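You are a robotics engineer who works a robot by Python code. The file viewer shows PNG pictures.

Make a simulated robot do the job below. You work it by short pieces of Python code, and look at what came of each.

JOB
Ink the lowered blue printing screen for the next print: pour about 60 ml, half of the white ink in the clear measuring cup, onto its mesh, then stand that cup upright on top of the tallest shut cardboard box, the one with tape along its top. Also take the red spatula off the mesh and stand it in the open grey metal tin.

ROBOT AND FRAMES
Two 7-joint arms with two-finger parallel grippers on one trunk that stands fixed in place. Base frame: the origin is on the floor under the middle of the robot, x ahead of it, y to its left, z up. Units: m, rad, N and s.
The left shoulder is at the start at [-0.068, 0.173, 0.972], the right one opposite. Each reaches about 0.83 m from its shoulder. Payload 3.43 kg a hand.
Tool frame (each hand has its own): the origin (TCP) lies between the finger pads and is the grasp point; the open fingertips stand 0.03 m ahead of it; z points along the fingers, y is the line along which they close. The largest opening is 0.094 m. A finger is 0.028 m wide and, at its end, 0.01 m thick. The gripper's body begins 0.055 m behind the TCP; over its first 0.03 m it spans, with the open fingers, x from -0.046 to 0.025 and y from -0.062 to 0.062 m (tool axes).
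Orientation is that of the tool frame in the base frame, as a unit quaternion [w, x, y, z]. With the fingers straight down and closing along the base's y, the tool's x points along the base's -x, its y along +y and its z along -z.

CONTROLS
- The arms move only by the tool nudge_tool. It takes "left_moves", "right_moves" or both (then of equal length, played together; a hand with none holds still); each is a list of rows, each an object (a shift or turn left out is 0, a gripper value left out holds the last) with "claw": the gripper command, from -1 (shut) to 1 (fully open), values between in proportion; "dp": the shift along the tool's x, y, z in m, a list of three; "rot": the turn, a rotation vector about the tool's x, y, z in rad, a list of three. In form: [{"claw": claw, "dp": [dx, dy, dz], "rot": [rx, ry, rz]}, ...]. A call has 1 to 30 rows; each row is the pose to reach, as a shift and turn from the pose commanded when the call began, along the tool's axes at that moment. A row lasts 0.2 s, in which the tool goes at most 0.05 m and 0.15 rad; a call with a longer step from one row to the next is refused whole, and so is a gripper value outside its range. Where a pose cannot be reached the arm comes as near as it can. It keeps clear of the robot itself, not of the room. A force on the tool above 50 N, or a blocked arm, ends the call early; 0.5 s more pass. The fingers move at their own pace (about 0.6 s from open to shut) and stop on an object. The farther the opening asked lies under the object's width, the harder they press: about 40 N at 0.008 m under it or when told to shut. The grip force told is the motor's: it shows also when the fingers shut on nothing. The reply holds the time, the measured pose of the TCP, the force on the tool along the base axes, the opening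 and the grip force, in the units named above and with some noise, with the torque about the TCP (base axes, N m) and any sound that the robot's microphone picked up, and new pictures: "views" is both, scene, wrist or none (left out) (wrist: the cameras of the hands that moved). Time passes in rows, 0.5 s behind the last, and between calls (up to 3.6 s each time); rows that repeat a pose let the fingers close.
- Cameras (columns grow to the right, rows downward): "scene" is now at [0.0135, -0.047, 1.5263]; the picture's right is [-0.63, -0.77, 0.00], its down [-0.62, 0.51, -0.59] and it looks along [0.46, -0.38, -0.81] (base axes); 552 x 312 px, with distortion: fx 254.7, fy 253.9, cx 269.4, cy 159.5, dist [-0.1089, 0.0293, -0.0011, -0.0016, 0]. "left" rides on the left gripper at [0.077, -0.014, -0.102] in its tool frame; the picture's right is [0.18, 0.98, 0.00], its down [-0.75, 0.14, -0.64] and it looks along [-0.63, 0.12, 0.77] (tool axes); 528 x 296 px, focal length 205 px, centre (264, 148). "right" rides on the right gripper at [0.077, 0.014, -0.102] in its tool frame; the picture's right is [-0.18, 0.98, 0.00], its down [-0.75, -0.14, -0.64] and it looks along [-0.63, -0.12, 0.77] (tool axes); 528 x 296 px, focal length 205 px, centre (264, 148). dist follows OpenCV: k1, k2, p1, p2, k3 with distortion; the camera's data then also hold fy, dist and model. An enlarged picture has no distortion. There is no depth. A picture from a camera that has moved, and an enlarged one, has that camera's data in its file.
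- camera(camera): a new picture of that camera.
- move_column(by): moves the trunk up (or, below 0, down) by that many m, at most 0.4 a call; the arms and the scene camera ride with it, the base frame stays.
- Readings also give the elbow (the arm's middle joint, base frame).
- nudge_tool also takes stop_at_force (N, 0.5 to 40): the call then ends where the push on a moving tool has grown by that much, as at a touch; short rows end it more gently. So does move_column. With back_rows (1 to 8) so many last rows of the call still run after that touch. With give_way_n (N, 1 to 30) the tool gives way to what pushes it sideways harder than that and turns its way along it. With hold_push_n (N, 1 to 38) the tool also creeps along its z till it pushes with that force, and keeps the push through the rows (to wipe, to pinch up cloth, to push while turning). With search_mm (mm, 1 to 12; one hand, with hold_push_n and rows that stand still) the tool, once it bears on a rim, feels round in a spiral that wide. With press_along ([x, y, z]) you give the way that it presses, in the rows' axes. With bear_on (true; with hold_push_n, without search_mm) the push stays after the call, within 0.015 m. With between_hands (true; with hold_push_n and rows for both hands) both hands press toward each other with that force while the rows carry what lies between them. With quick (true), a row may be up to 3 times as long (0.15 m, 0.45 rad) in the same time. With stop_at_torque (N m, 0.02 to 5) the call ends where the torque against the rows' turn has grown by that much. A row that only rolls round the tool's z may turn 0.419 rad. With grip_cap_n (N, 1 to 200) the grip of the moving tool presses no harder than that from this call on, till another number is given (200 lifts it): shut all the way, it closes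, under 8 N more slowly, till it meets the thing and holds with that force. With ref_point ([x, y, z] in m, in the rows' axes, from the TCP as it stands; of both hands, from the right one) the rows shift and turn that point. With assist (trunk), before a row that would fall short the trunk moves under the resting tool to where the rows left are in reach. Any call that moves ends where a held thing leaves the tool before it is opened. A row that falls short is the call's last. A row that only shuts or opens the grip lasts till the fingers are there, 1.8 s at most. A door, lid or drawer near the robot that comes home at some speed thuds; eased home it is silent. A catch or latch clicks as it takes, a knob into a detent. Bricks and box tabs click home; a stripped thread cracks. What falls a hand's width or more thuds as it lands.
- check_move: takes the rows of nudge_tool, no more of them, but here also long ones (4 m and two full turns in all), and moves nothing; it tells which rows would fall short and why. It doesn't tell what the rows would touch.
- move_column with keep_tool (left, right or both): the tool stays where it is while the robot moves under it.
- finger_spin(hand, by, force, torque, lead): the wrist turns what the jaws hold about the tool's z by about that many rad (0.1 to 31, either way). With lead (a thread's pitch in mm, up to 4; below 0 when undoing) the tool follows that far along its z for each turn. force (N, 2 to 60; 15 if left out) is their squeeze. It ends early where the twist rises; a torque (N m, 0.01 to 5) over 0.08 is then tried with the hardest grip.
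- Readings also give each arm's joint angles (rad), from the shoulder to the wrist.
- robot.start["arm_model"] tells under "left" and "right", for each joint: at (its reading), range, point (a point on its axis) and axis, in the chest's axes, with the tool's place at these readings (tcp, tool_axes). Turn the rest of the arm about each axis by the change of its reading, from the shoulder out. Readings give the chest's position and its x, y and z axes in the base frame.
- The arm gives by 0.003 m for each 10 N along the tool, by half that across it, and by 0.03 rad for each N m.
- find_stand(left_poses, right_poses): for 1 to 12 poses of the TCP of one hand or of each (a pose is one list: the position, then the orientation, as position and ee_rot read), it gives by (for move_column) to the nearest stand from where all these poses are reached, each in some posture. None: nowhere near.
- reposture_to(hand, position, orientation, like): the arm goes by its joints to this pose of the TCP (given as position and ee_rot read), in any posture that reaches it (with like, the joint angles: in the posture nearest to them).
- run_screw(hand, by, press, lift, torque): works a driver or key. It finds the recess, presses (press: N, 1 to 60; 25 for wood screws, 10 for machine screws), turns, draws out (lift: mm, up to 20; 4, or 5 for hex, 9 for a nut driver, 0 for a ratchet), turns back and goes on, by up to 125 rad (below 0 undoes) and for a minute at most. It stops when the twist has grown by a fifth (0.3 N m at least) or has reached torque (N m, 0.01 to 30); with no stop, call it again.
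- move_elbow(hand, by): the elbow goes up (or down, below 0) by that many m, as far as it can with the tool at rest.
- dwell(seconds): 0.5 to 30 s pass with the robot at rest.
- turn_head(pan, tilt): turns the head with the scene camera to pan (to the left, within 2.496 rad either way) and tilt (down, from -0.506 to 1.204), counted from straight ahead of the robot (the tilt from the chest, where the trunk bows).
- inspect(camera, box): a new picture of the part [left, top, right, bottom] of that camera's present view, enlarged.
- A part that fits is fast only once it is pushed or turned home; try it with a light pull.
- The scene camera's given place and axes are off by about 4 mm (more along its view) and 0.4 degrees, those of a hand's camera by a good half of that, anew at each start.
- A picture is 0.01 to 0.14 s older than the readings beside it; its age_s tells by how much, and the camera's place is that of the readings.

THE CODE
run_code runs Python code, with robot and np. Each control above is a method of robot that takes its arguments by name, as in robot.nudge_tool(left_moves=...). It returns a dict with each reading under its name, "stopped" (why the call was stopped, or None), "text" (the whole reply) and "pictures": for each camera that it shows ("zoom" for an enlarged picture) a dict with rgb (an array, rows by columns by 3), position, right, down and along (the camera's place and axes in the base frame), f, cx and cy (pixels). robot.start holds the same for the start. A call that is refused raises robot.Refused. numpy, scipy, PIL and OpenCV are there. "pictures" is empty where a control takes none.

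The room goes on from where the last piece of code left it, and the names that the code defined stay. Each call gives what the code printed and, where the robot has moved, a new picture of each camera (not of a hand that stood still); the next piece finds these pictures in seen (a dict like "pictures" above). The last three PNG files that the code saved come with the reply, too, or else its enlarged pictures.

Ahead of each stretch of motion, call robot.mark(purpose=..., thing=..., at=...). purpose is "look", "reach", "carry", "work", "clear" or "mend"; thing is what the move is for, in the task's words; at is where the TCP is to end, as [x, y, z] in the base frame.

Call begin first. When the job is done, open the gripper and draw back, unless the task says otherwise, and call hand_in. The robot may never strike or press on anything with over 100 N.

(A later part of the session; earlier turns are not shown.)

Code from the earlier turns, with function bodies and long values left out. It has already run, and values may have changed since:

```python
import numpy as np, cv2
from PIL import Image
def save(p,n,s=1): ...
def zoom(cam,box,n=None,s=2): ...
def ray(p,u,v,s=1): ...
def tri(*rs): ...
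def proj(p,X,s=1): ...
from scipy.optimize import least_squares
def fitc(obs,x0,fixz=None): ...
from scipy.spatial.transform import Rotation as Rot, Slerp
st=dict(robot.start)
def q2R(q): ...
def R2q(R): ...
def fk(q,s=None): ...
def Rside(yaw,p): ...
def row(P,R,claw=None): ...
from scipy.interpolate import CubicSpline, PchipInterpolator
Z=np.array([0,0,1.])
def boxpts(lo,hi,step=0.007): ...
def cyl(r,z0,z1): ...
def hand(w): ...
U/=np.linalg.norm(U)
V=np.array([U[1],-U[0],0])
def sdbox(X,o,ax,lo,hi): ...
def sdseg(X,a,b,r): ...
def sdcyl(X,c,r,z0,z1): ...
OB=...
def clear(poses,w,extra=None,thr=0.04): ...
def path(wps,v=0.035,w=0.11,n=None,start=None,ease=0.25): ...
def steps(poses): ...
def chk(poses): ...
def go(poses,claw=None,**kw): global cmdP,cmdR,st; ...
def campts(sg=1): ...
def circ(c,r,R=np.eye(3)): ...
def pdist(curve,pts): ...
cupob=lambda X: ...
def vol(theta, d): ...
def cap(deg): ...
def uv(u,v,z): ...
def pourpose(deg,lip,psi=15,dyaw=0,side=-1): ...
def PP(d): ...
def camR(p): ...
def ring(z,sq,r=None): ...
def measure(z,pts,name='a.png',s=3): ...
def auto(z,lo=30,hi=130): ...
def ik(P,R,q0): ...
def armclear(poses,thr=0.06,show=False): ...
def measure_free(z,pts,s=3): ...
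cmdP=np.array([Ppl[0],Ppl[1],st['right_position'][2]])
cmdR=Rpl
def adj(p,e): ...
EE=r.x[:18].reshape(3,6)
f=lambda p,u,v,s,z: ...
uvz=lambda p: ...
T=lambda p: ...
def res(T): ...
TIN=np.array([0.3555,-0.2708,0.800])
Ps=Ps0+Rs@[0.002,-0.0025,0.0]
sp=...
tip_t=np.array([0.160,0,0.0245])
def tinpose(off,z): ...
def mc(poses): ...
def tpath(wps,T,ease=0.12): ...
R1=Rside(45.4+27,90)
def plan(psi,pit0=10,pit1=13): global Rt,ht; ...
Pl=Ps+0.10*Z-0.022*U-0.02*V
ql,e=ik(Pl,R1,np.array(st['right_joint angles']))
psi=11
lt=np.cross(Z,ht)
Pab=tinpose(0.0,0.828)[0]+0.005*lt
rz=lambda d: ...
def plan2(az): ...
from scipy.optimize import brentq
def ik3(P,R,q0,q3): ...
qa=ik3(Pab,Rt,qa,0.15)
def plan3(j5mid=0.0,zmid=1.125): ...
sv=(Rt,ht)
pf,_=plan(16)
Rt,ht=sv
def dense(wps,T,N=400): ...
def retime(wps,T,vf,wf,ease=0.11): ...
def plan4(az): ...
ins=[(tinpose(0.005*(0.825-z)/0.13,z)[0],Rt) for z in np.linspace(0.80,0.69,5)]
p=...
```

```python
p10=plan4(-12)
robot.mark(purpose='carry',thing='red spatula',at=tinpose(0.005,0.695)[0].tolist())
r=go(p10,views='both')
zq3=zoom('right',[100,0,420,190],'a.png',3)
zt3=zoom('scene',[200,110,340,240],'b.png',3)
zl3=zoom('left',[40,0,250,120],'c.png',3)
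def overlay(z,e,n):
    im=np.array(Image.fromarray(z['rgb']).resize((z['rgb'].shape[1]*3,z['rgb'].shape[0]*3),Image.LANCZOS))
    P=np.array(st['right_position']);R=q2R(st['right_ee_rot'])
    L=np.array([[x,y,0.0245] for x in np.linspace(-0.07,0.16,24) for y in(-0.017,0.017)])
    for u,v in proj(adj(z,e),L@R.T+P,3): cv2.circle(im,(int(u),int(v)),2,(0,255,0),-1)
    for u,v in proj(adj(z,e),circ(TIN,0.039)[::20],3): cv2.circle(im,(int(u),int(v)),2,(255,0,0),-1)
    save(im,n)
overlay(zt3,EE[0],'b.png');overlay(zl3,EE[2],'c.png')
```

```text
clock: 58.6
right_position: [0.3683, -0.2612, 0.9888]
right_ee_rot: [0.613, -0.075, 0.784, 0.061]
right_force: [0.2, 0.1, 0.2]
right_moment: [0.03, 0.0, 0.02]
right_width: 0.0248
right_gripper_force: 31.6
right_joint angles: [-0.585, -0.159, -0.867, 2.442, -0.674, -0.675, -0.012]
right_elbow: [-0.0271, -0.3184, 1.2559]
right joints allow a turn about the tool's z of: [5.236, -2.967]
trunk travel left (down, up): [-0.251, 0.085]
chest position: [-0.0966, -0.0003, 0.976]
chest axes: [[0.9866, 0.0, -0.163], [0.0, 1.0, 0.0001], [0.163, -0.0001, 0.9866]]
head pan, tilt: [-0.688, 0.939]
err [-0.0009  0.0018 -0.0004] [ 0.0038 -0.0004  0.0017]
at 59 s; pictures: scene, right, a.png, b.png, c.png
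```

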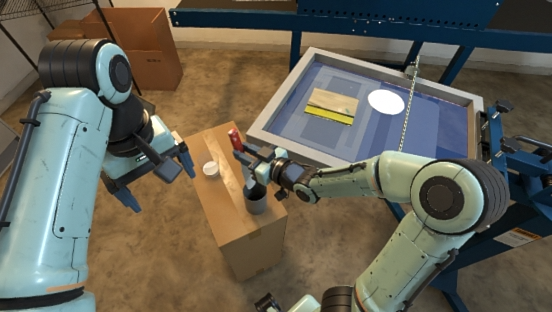

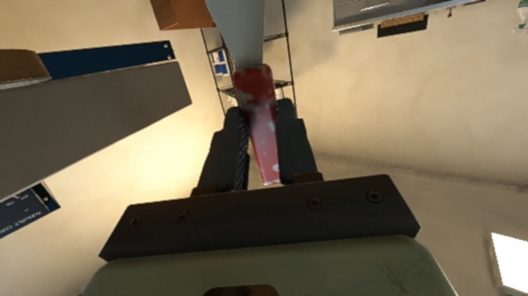

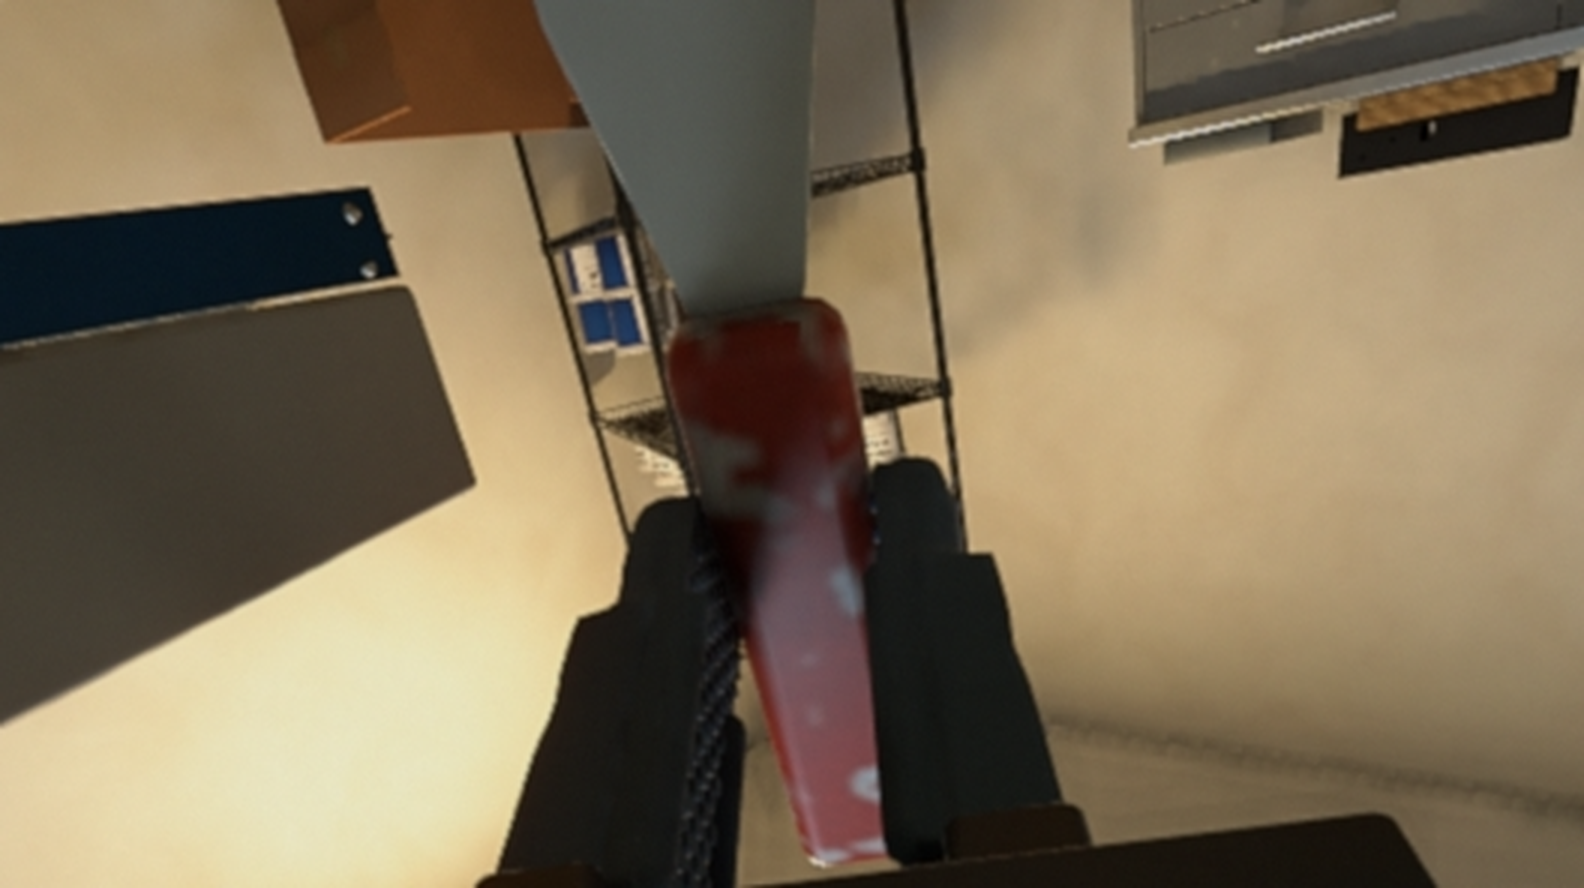

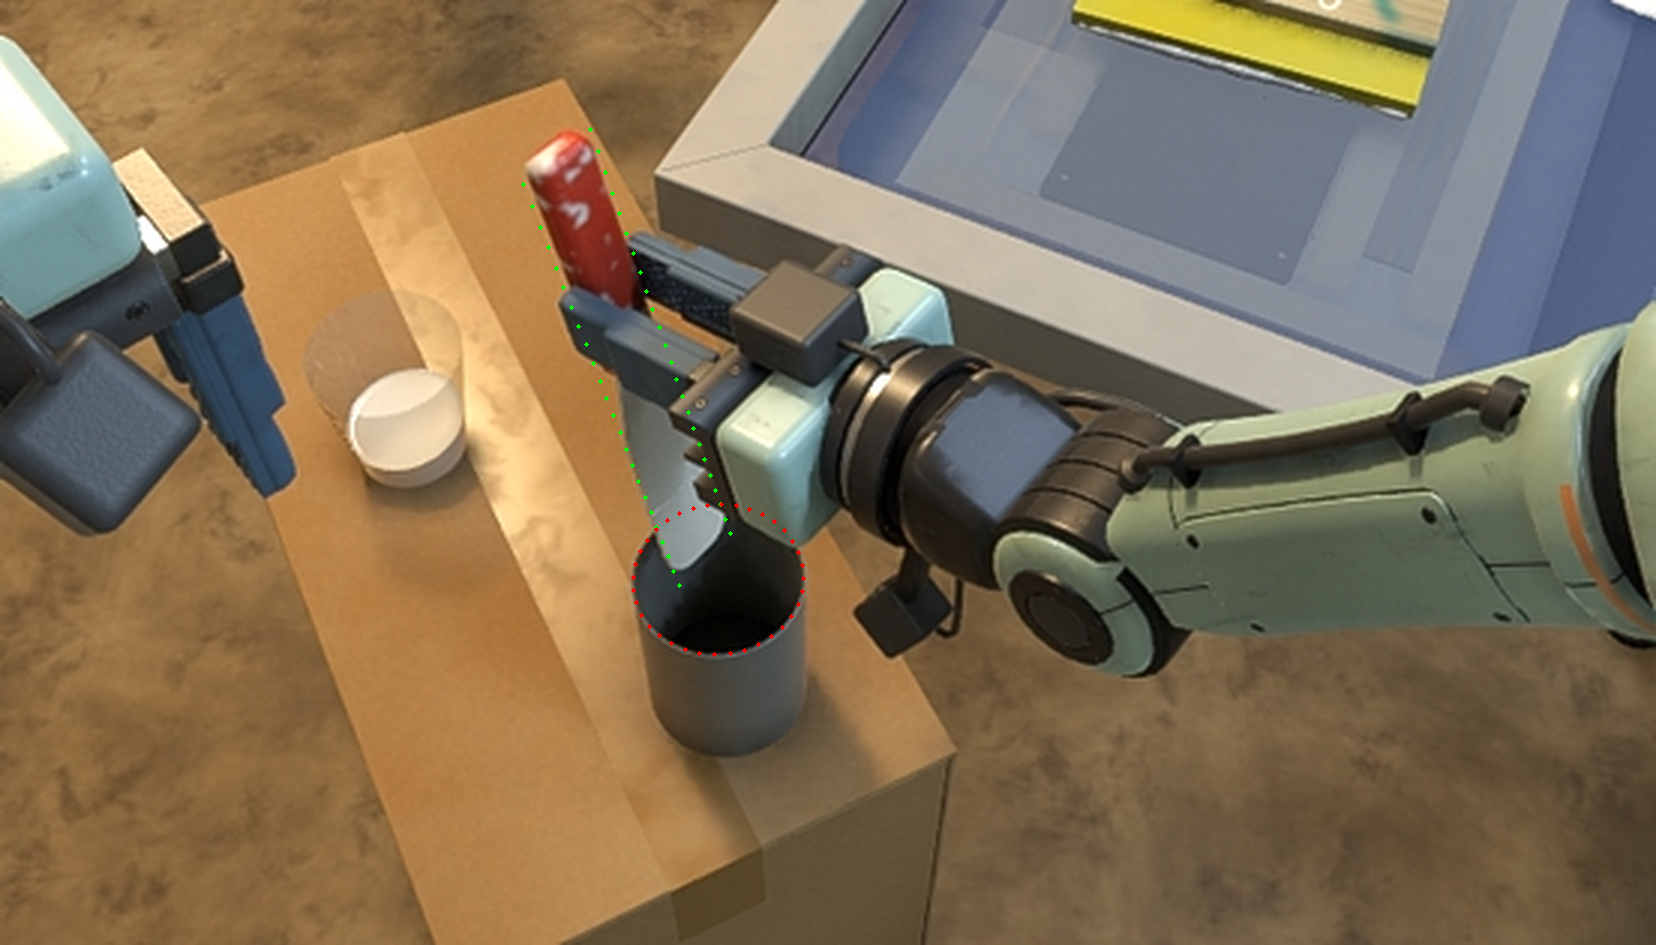

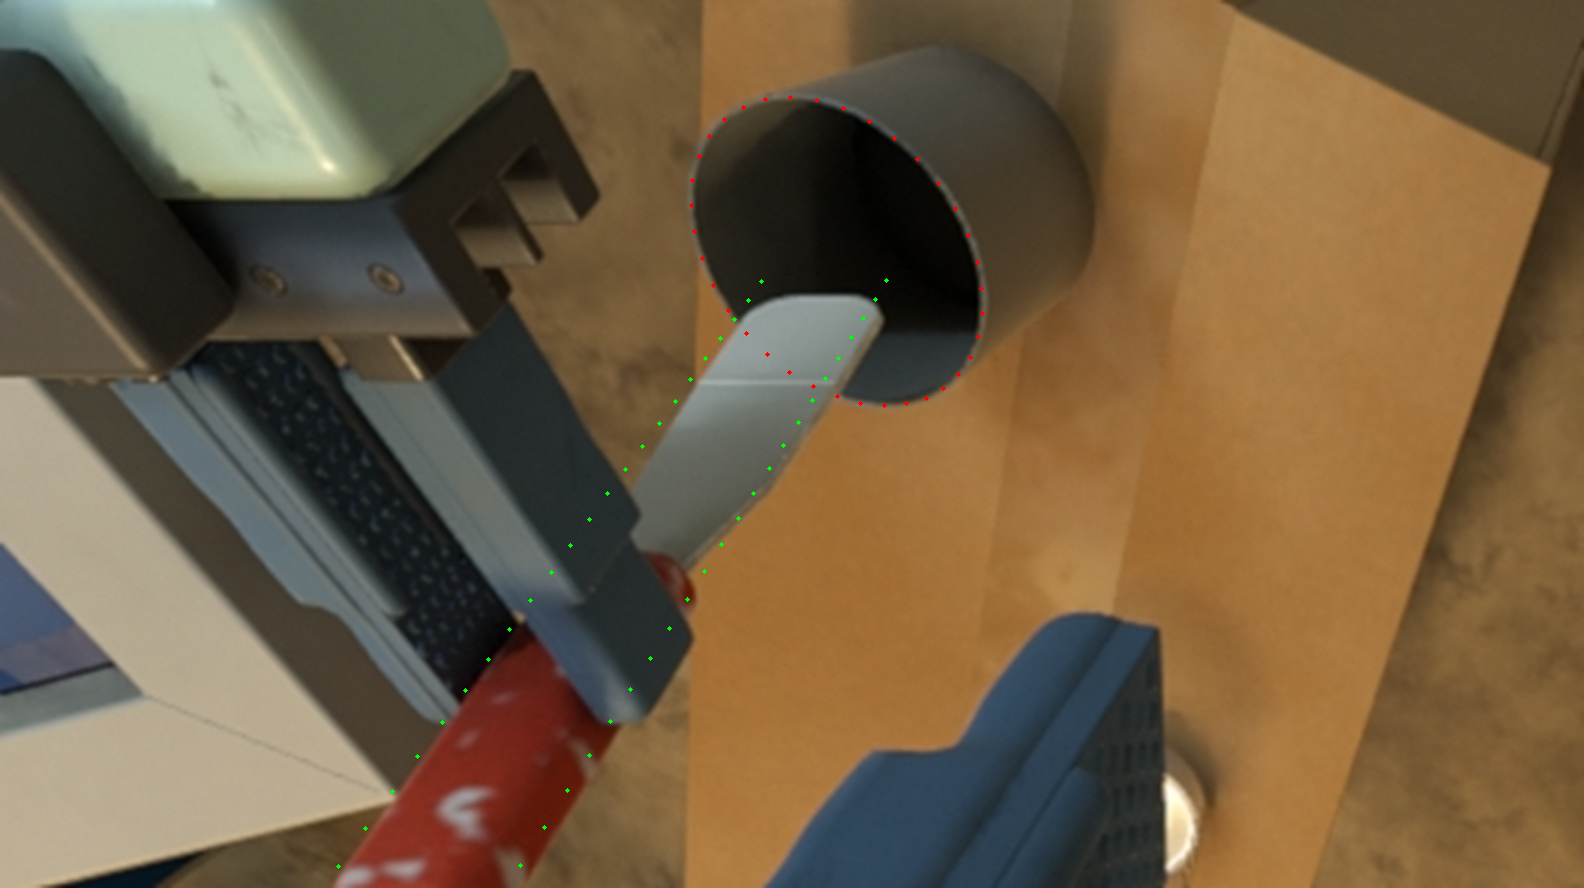

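```python
tp,e=tri(ray(adj(zt3,EE[0]),705,552,3),ray(adj(zl3,EE[2]),822,295,3))
mP=np.array(st['right_position']);mR=q2R(st['right_ee_rot']);print(tp,e,mR.T@(tp-mP))
tip_t=np.array([0.156,0.001,0.026])
Pin=tinpose(0.004,0.695)[0]-0.001*lt
p11=path([(Pin+0.018*Z+0.001*ht,Rt)],v=0.02,ease=0.3)
p12=[(Pin+d*Z,Rt) for d in [0.014,0.011]+list(np.arange(0.008,-0.0101,-0.002))]
print(clear(p11,0.025,dict(sp=sp)),armclear(p11));chk(p11+p12)
assert np.linalg.norm((mR.T@(tp-mP)-tip_t)[1:])<0.005
robot.mark(purpose='carry',thing='red spatula',at=Pin.tolist())
r=go(p11)
r=go(p12,stop_at_force=2,views='both')
zq4=zoom('right',[60,0,460,190],'a.png',3)
zt4=zoom('scene',[200,130,320,240],'b.png',3)
zl4=zoom('left',[60,0,250,110],'c.png',3)
overlay(zt4,EE[0],'b.png');overlay(zl4,EE[2],'c.png')
```

```text
[ 0.3591 -0.2672  0.8221] [0.0001 0.0001] [ 0.16422941 -0.00473406  0.03026249]
{('body', 'fnear'): (0.021, 5), ('sp', 'tin'): (0.004, 8), ('body', 'mesh'): (0.021, 5), ('fing', 'fnear'): (0.039, 4), ('fing', 'mesh'): (0.039, 4), ('fing', 'ffront'): (0.039, 4), ('sp', 'box'): (0.014, 8)} {}
(21, np.float64(0.0188), 0.0) every row is in reach
Traceback (most recent call last):
  File "code40", line 9, in <module>
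    assert np.linalg.norm((mR.T@(tp-mP)-tip_t)[1:])<0.005
           ^^^^^^^^^^^^^^^^^^^^^^^^^^^^^^^^^^^^^^^^^^^^^^
AssertionError
at 59 s; pictures: scene
```

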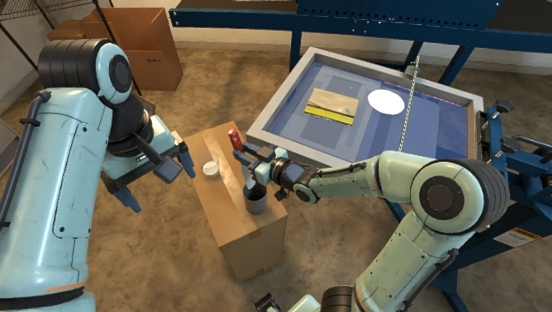

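```python
tip_t=np.array([0.158,-0.001,0.028])
Pin=tinpose(0.006,0.695)[0]-0.0015*lt
p11=path([(Pin+0.018*Z+0.001*ht,Rt)],v=0.02,ease=0.3)
p12=[(Pin+d*Z,Rt) for d in [0.014,0.011]+list(np.arange(0.008,-0.0101,-0.002))]
print(Pin,clear(p11,0.025,dict(sp=sp)))
robot.mark(purpose='carry',thing='red spatula',at=Pin.tolist())
r=go(p11)
r=go(p12,stop_at_force=2,views='both')
zq4=zoom('right',[60,0,460,190],'a.png',3)
zt4=zoom('scene',[200,130,320,240],'b.png',3)
zl4=zoom('left',[60,0,250,110],'c.png',3)
overlay(zt4,EE[0],'b.png');overlay(zl4,EE[2],'c.png')
```

```text
[ 0.37233743 -0.26803649  0.85508054] {('body', 'fnear'): (0.022, 5), ('sp', 'tin'): (0.005, 7), ('body', 'mesh'): (0.023, 5), ('fing', 'mesh'): (0.039, 4), ('fing', 'fnear'): (0.039, 4), ('fing', 'ffront'): (0.04, 4), ('sp', 'box'): (0.017, 8)}
clock: 60.8
right_position: [0.3736, -0.267, 0.8743]
right_ee_rot: [0.613, -0.075, 0.784, 0.061]
right_force: [-0.8, -0.3, -0.1]
right_moment: [0.0, 0.03, 0.02]
right_width: 0.0248
right_gripper_force: 31.9
right_joint angles: [-0.325, 0.456, -0.897, 2.429, -0.7, -1.326, 0.164]
right_elbow: [0.1341, -0.2461, 1.2118]
right joints allow a turn about the tool's z of: [2.967, -4.712]
trunk travel left (down, up): [-0.251, 0.085]
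chest position: [-0.0967, -0.0002, 0.976]
chest axes: [[0.9866, 0.0, -0.1629], [0.0, 1.0, 0.0], [0.1629, 0.0, 0.9866]]
head pan, tilt: [-0.688, 0.939]
err [0.0003 0.0008 0.0012] [ 0.0038 -0.0004  0.0017]
clock: 62.7
right_position: [0.3722, -0.2673, 0.8591]
right_ee_rot: [0.613, -0.075, 0.784, 0.061]
right_force: [-0.1, 0.1, 0.4]
right_moment: [-0.02, 0.06, 0.01]
right_width: 0.0248
right_gripper_force: 31.6
right_joint angles: [-0.302, 0.52, -0.89, 2.426, -0.682, -1.388, 0.168]
right_elbow: [0.15, -0.2392, 1.2028]
right joints allow a turn about the tool's z of: [3.142, -4.712]
trunk travel left (down, up): [-0.251, 0.085]
chest position: [-0.0969, -0.0002, 0.9758]
chest axes: [[0.9866, 0.0, -0.1629], [0.0, 1.0, 0.0], [0.1629, 0.0, 0.9866]]
head pan, tilt: [-0.688, 0.939]
stopped in row 7 (right hand): the force on the tool changed by as much as was asked; the commanded pose now lies on the row's line, as far along as the tool got
err [-0.0001  0.0007  0.014 ] [ 0.0038 -0.0004  0.0017]
at 63 s; pictures: scene, right, a.png, b.png, c.png
```

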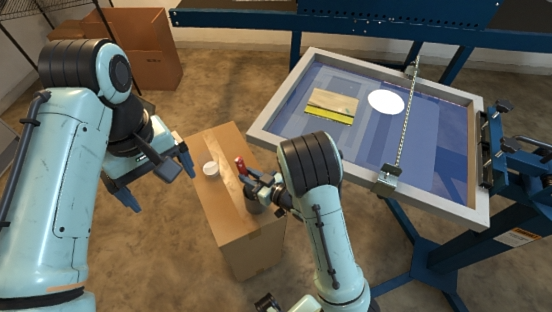

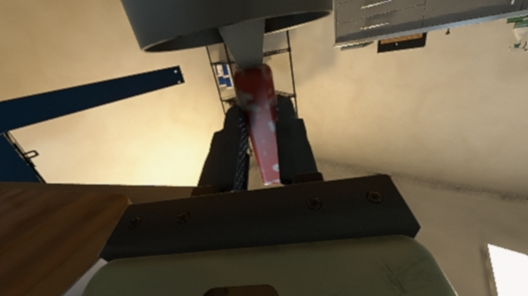

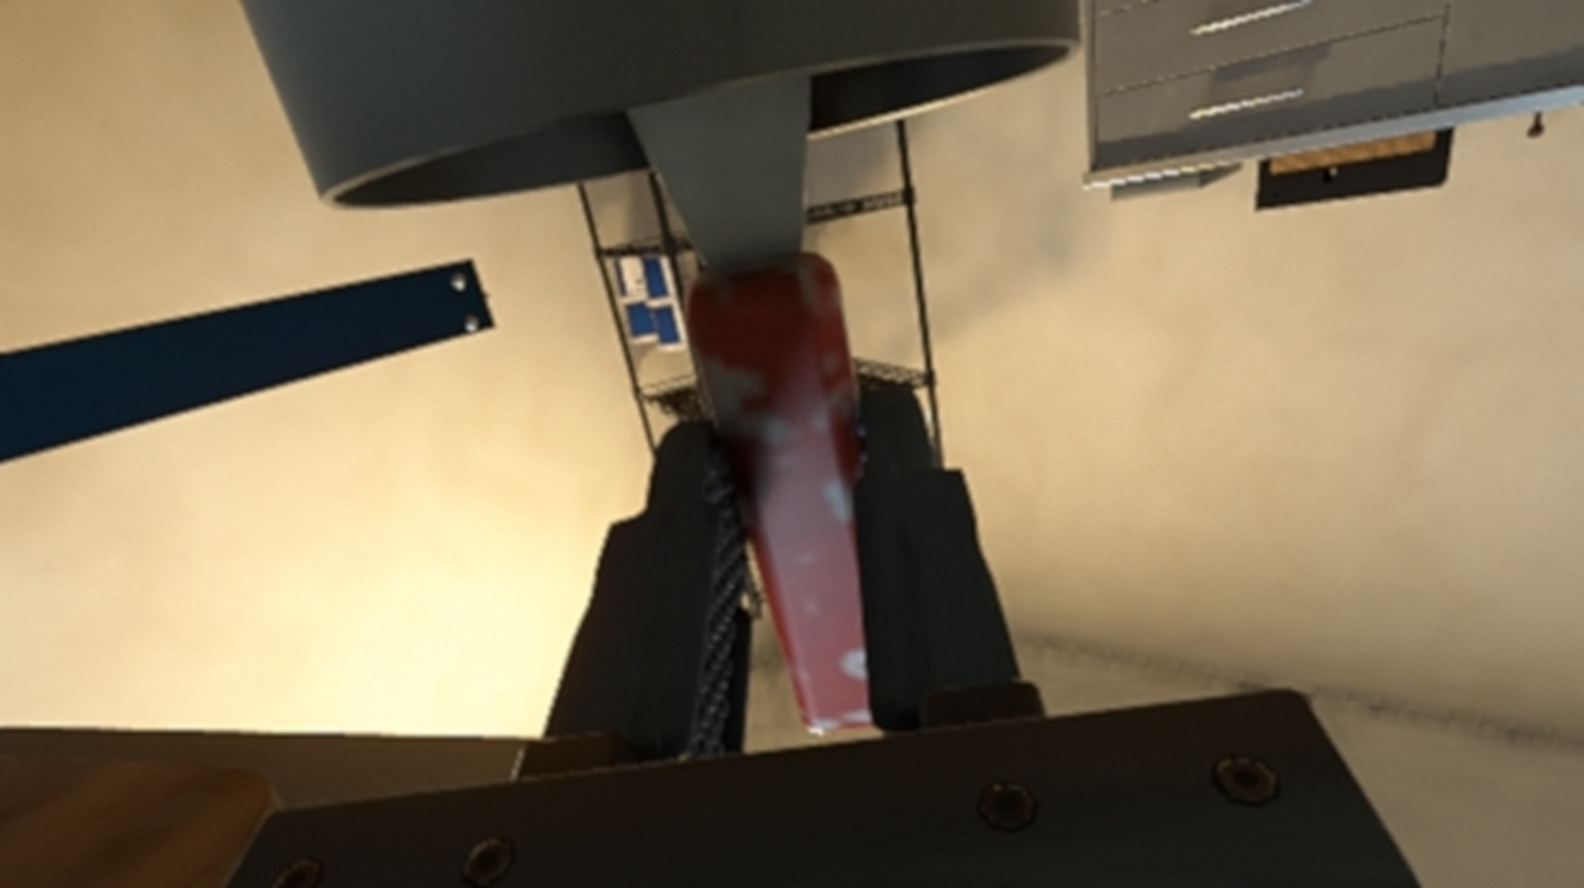

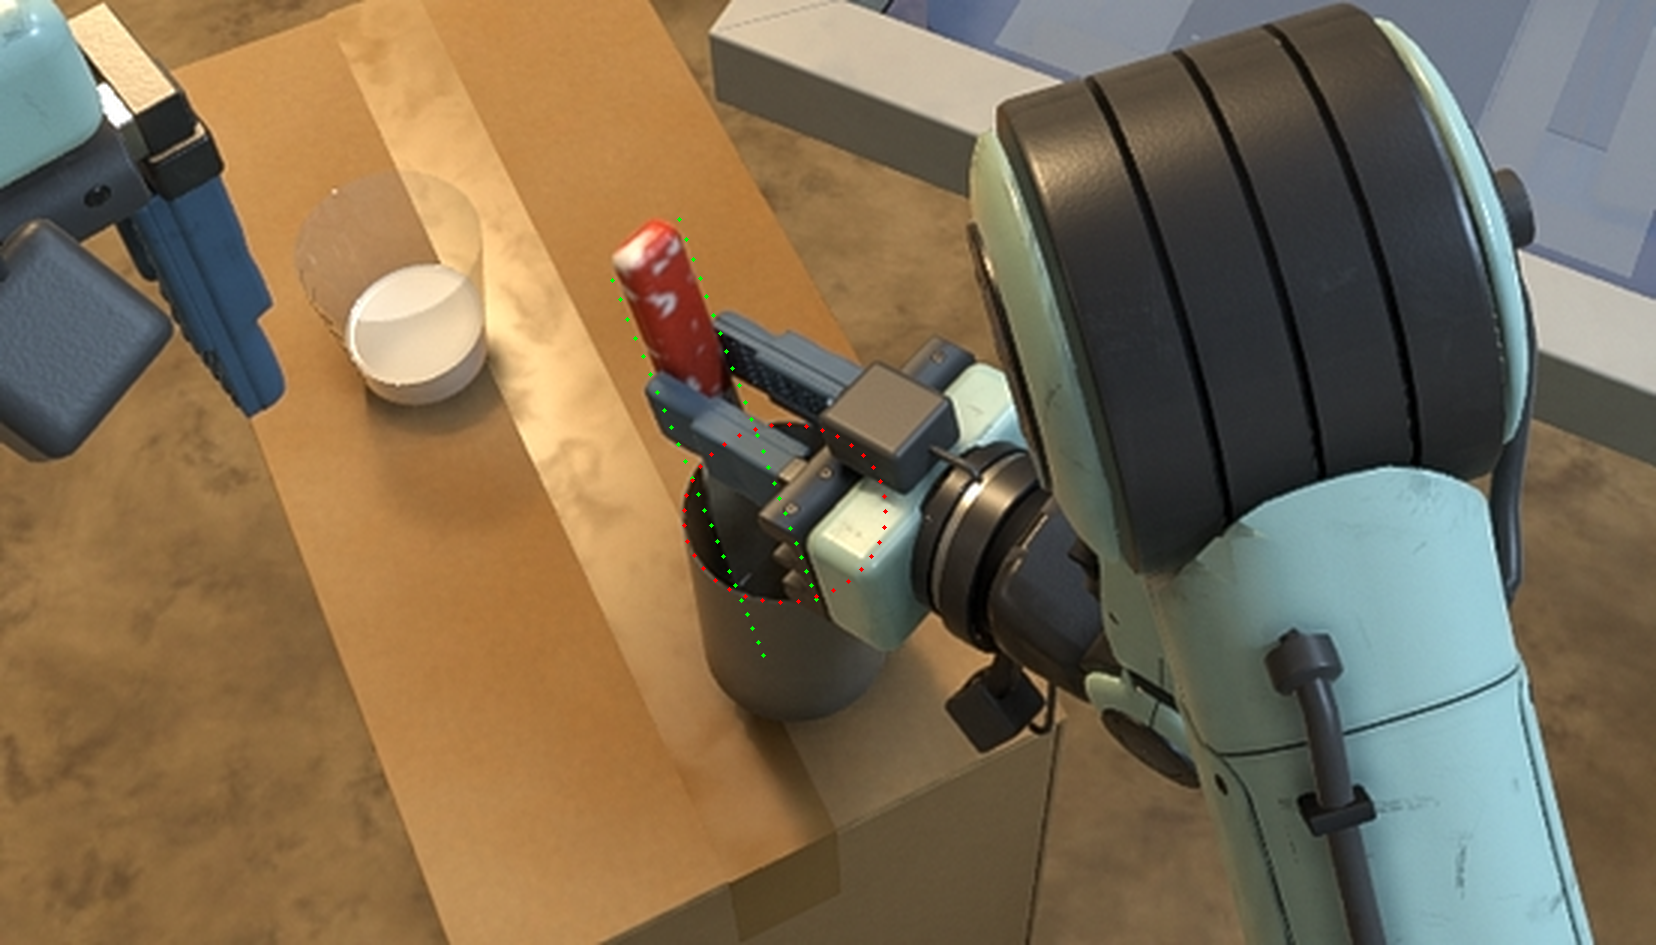

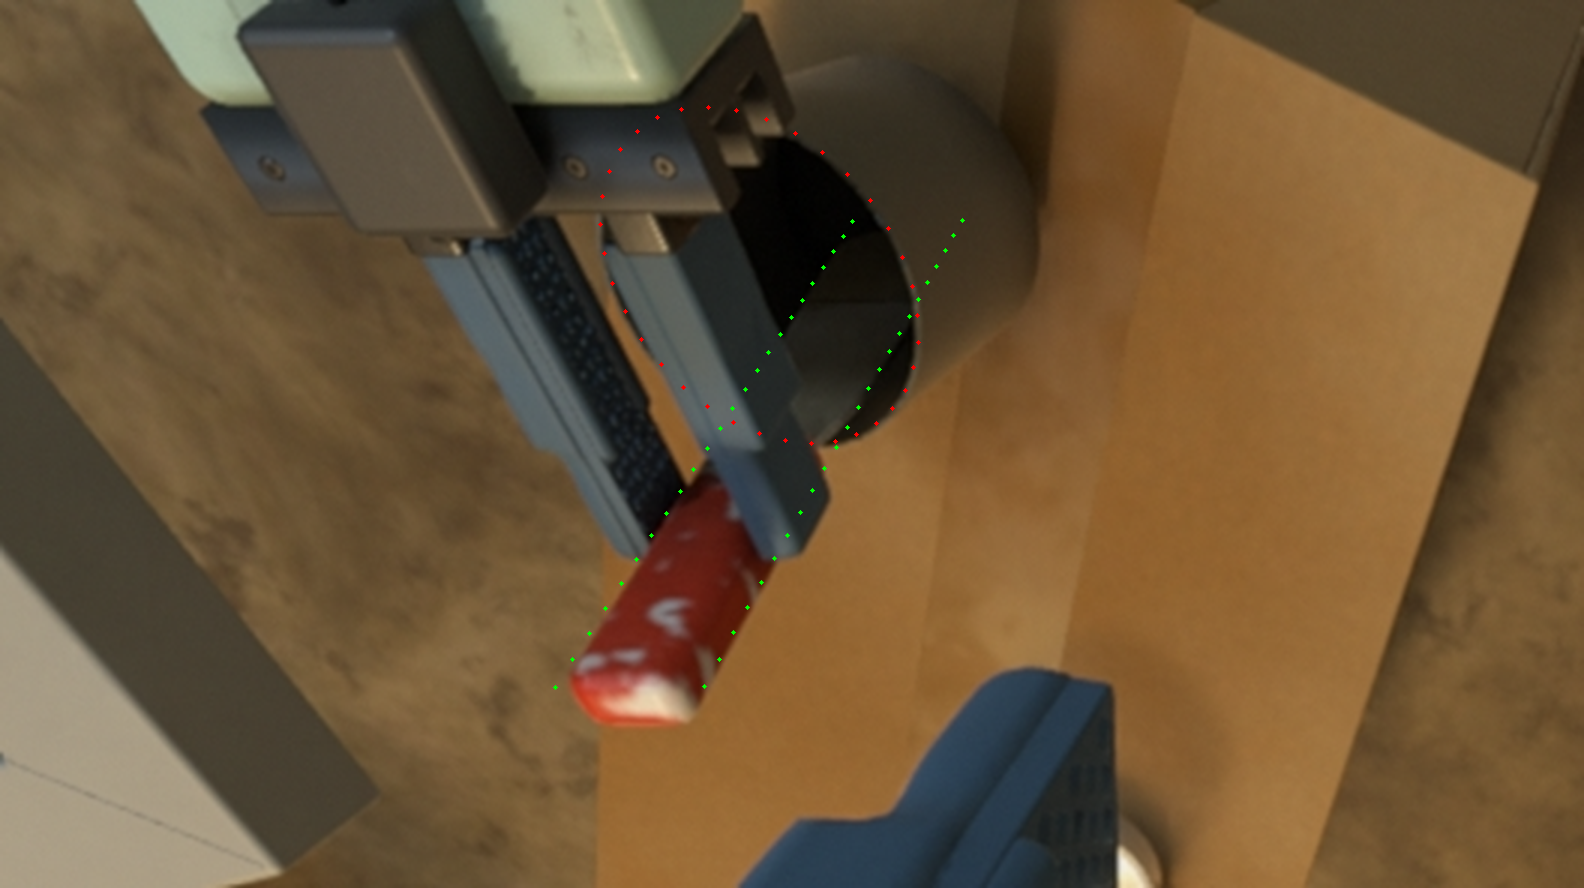

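```python
cmdP=np.array([Pin[0],Pin[1],st['right_position'][2]]);cmdR=Rt
Prel=cmdP.copy()
OB['spat']=lambda X:sdbox(X,Prel,Rt.T,[-0.072,-.0125,.016],[0.16,.0125,.06])
Pend=np.array([0.30,-0.235,1.03])
p13=path([(Prel-0.025*Rt[:,2]+0.012*Z,Rside(11,16)),(np.array([0.32,-0.25,0.935]),Rside(9,28)),(Pend,Rside(5,42))],v=0.022,w=0.08)
c=clear(p13,0.094);print(c,armclear(p13));t=robot.check_move(right_moves=[row(*a) for a in p13])['text'];print(t,steps(p13))
assert t.startswith('every') and min(v[0] for v in c.values())>0.018
robot.mark(purpose='clear',thing='red spatula',at=Pend.tolist())
cl=lambda w:2*w/0.094-1
r=go([(Prel,Rt)]*4+p13,claw=[cl(0.031),cl(0.031),cl(0.04),cl(0.05)]+[1]*len(p13),views='both')
zt5=zoom('scene',[180,120,300,240],'b.png',3)
zl5=zoom('left',[60,0,290,170],'c.png',3)
za5=zoom('scene',[240,40,500,230],'a.png',3)
```

```text
4 [-0.51 -0.05 -0.91  2.57 -0.67 -0.73 -0.05] [-0.   -0.31  1.26] [ 0.15 -0.29  1.  ] 0.028
5 [-0.45 -0.21 -0.7   2.57 -0.45 -0.47 -0.21] [-0.05 -0.32  1.26] [ 0.14 -0.28  1.03] 0.028
{('fing', 'spat'): (0.034, 1), ('body', 'mesh'): (0.03, 2), ('body', 'fnear'): (0.033, 2), ('fing', 'mesh'): (0.029, 3), ('fing', 'fnear'): (0.032, 3)} {}
right hand would fall short: row 5, 6 (row 5: joint 4 at its end (1 is at the shoulder); short by 0.012 m and 0.035 rad; another posture of the arm reaches the last pose; with assist the robot looks for a place from which the rows are in reach) (12, np.float64(0.0232), 0.077)
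Traceback (most recent call last):
  File "code42", line 8, in <module>
    assert t.startswith('every') and min(v[0] for v in c.values())>0.018
           ^^^^^^^^^^^^^^^^^^^^^^^^^^^^^^^^^^^^^^^^^^^^^^^^^^^^^^^^^^^^^
AssertionError
at 63 s; pictures: scene
```

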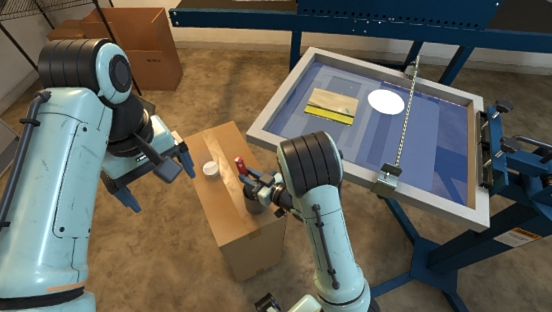

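```python
Pend=np.array([0.325,-0.235,1.04])
p13=path([(Prel-0.02*Rt[:,2]+0.012*Z,Rside(11,16)),(np.array([0.337,-0.247,0.935]),Rside(10,29)),(Pend,Rside(9,40))],v=0.022,w=0.08)
c=clear(p13,0.094);print(c,armclear(p13));t=robot.check_move(right_moves=[row(*a) for a in p13])['text'];print(t,steps(p13))
assert t.startswith('every') and min(v[0] for v in c.values())>0.018
robot.mark(purpose='clear',thing='red spatula',at=Pend.tolist())
cl=lambda w:2*w/0.094-1
r=go([(Prel,Rt)]*4+p13,claw=[cl(0.031),cl(0.031),cl(0.04),cl(0.05)]+[1]*len(p13),views='both')
zt5=zoom('scene',[180,120,300,240],'b.png',3)
zl5=zoom('left',[60,0,290,170],'c.png',3)
za5=zoom('scene',[240,40,500,230],'a.png',3)
```

```text
{('fing', 'spat'): (0.03, 4), ('body', 'mesh'): (0.029, 2), ('body', 'fnear'): (0.032, 2), ('fing', 'mesh'): (0.027, 3), ('fing', 'fnear'): (0.03, 4)} {}
every row is in reach (13, np.float64(0.0218), 0.082)
clock: 67.1
right_position: [0.3249, -0.2357, 1.0415]
right_ee_rot: [0.421, -0.071, 0.903, 0.036]
right_force: [0.4, -0.5, -0.8]
right_moment: [0.0, 0.02, -0.02]
right_width: 0.094
right_gripper_force: 0.0
right_joint angles: [0.187, -0.4, 0.133, 2.283, 0.101, 0.236, -0.487]
right_elbow: [-0.1083, -0.2597, 1.2852]
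right joints allow a turn about the tool's z of: [4.538, -3.665]
trunk travel left (down, up): [-0.251, 0.085]
chest position: [-0.0968, -0.0002, 0.9758]
chest axes: [[0.9866, 0.0, -0.163], [0.0, 1.0, 0.0], [0.163, 0.0, 0.9866]]
head pan, tilt: [-0.688, 0.939]
err [-0.0001 -0.0007  0.0015] [0.0052 0.0005 0.0023]
at 67 s; pictures: scene, right, b.png, c.png, a.png
```

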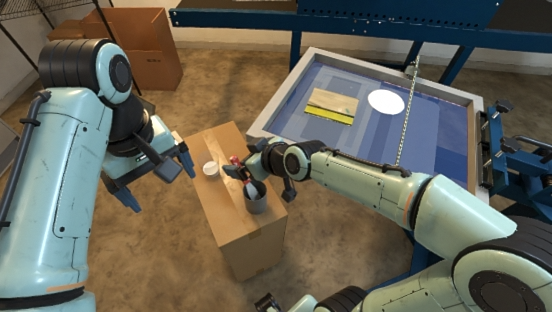

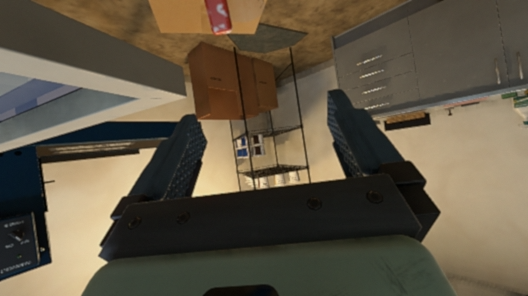

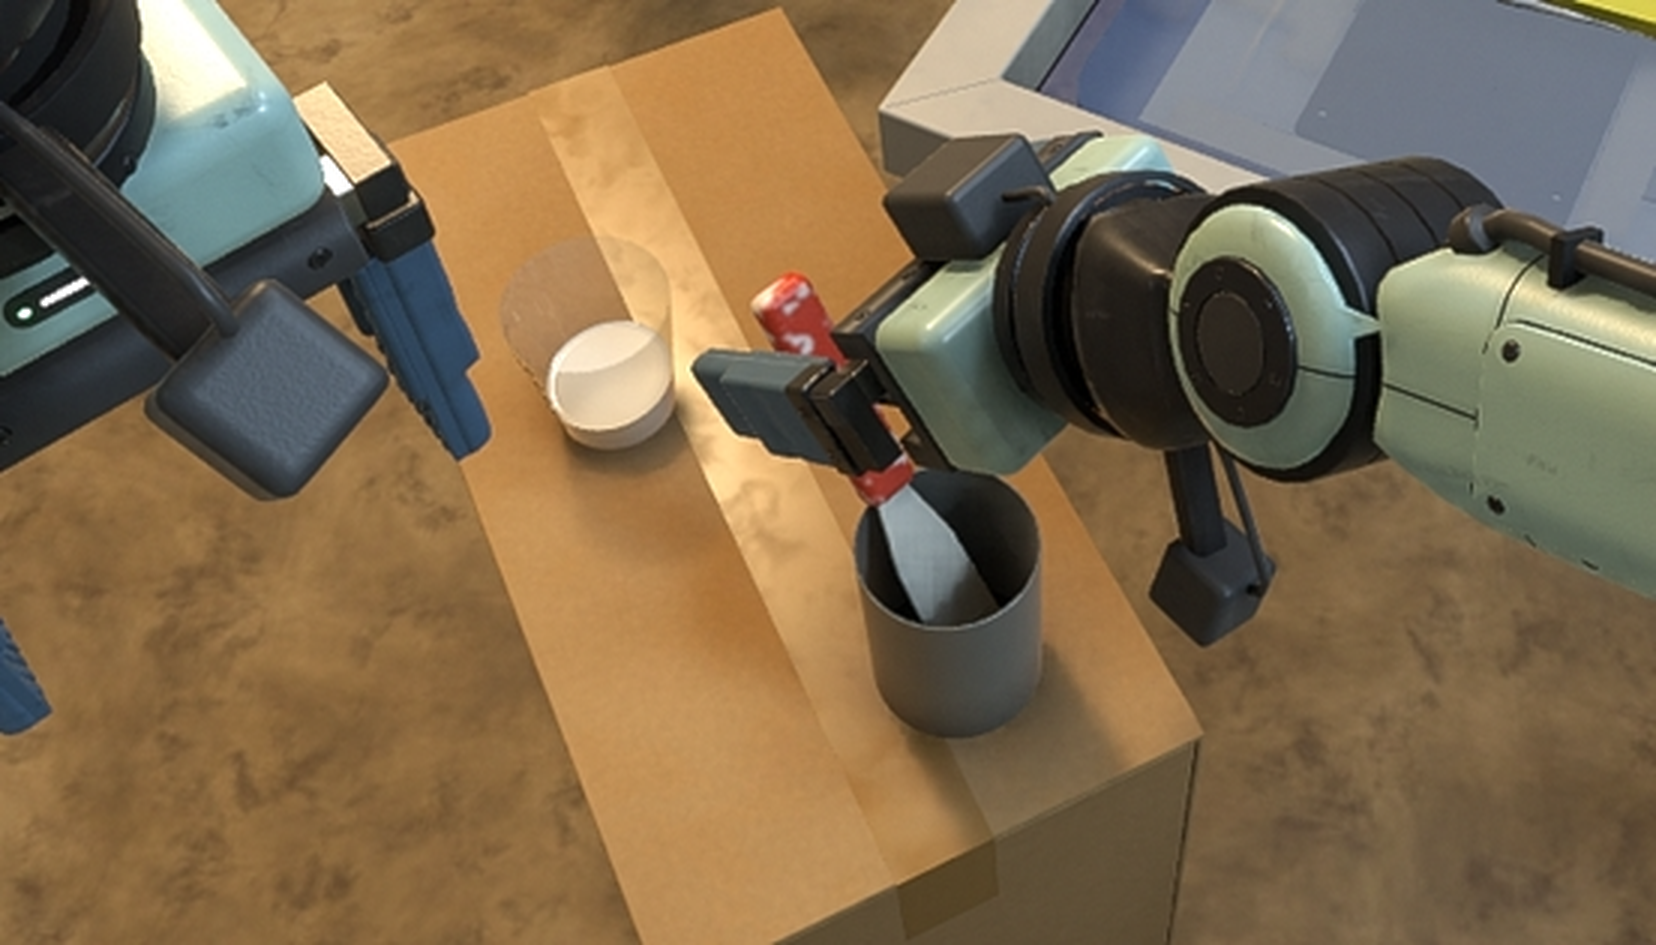

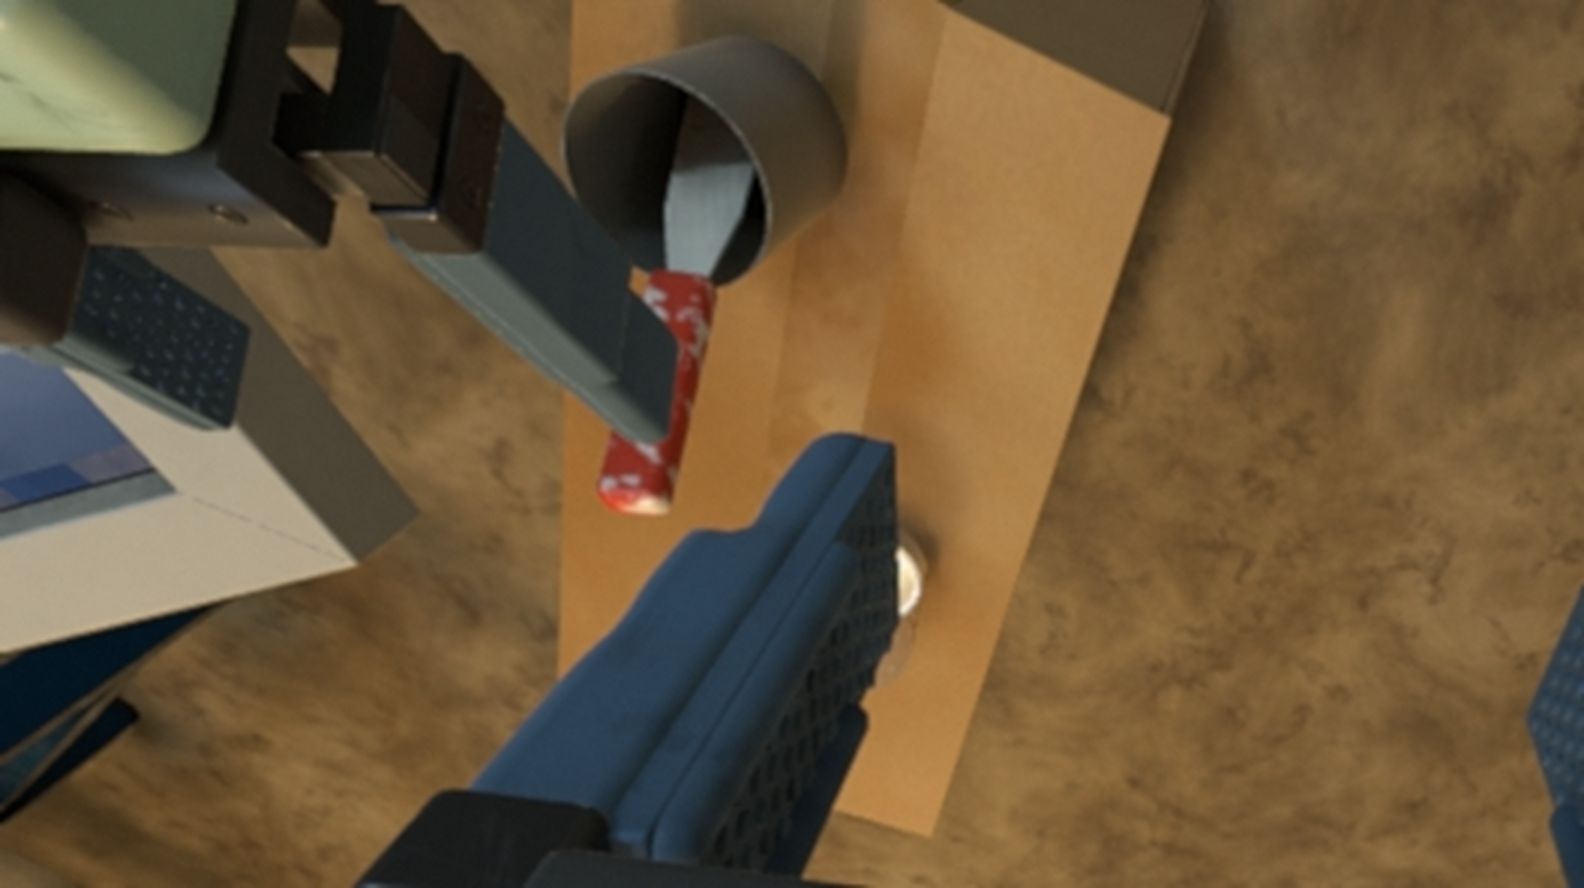

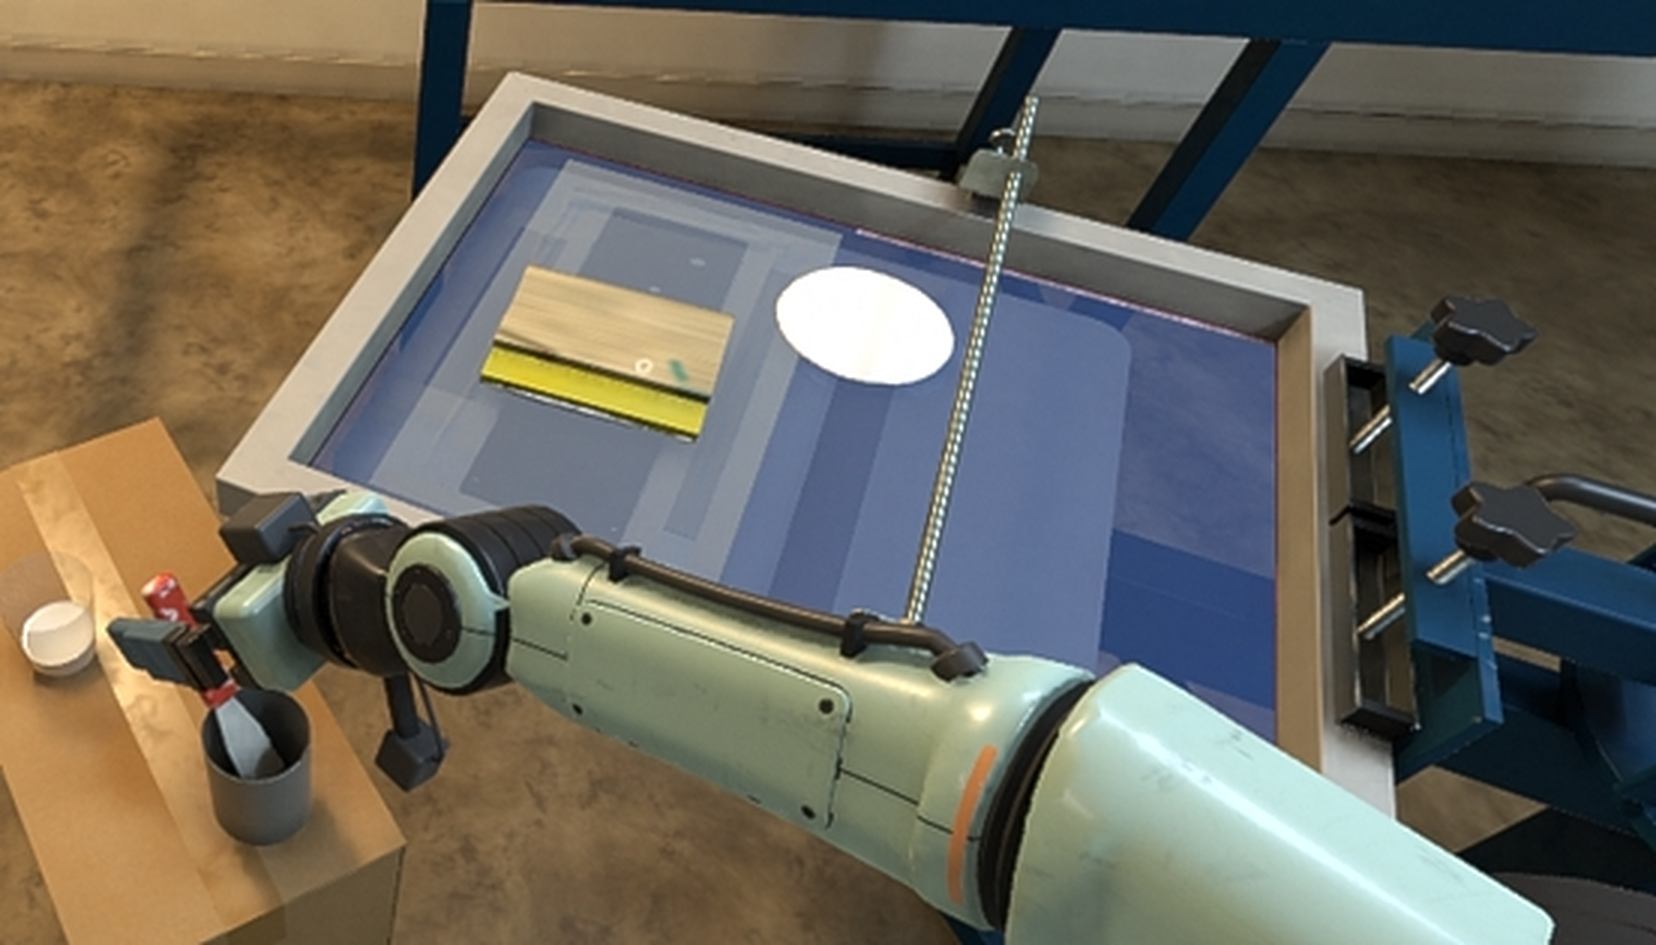

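```python
zt6=zoom('scene',[180,120,300,240],'b.png',2)
zl6=zoom('left',[110,0,250,100],'c.png',3)
overlay(zl6,EE[2],'c.png')
he,e=tri(ray(adj(zt5,EE[0]),780,293,3),ray(adj(zl5,EE[2]),635,500,3),ray(adj(seen['right'],EE[1]),223,33))
print(he,e,'lean',np.degrees(np.arccos((he[2]-0.696)/0.231)),'hand to handle',np.linalg.norm(hand(0.094)['fing']@cmdR.T+cmdP-he,axis=1).min())
def red(z):
    a=z['rgb'].astype(float);m=(a[...,0]>130)&(a[...,1]<0.4*a[...,0]);return np.argwhere(m).mean(0)
print(red(zt5),red(zt6))
```

```text
[ 0.4422 -0.2568  0.9005] [0.0018 0.0008 0.0014] lean 27.71383142374941 hand to handle 0.14735981490009079
[121.25316456 275.69620253] [120.88185654 275.44303797]
at 67 s; pictures: b.png, c.png
```

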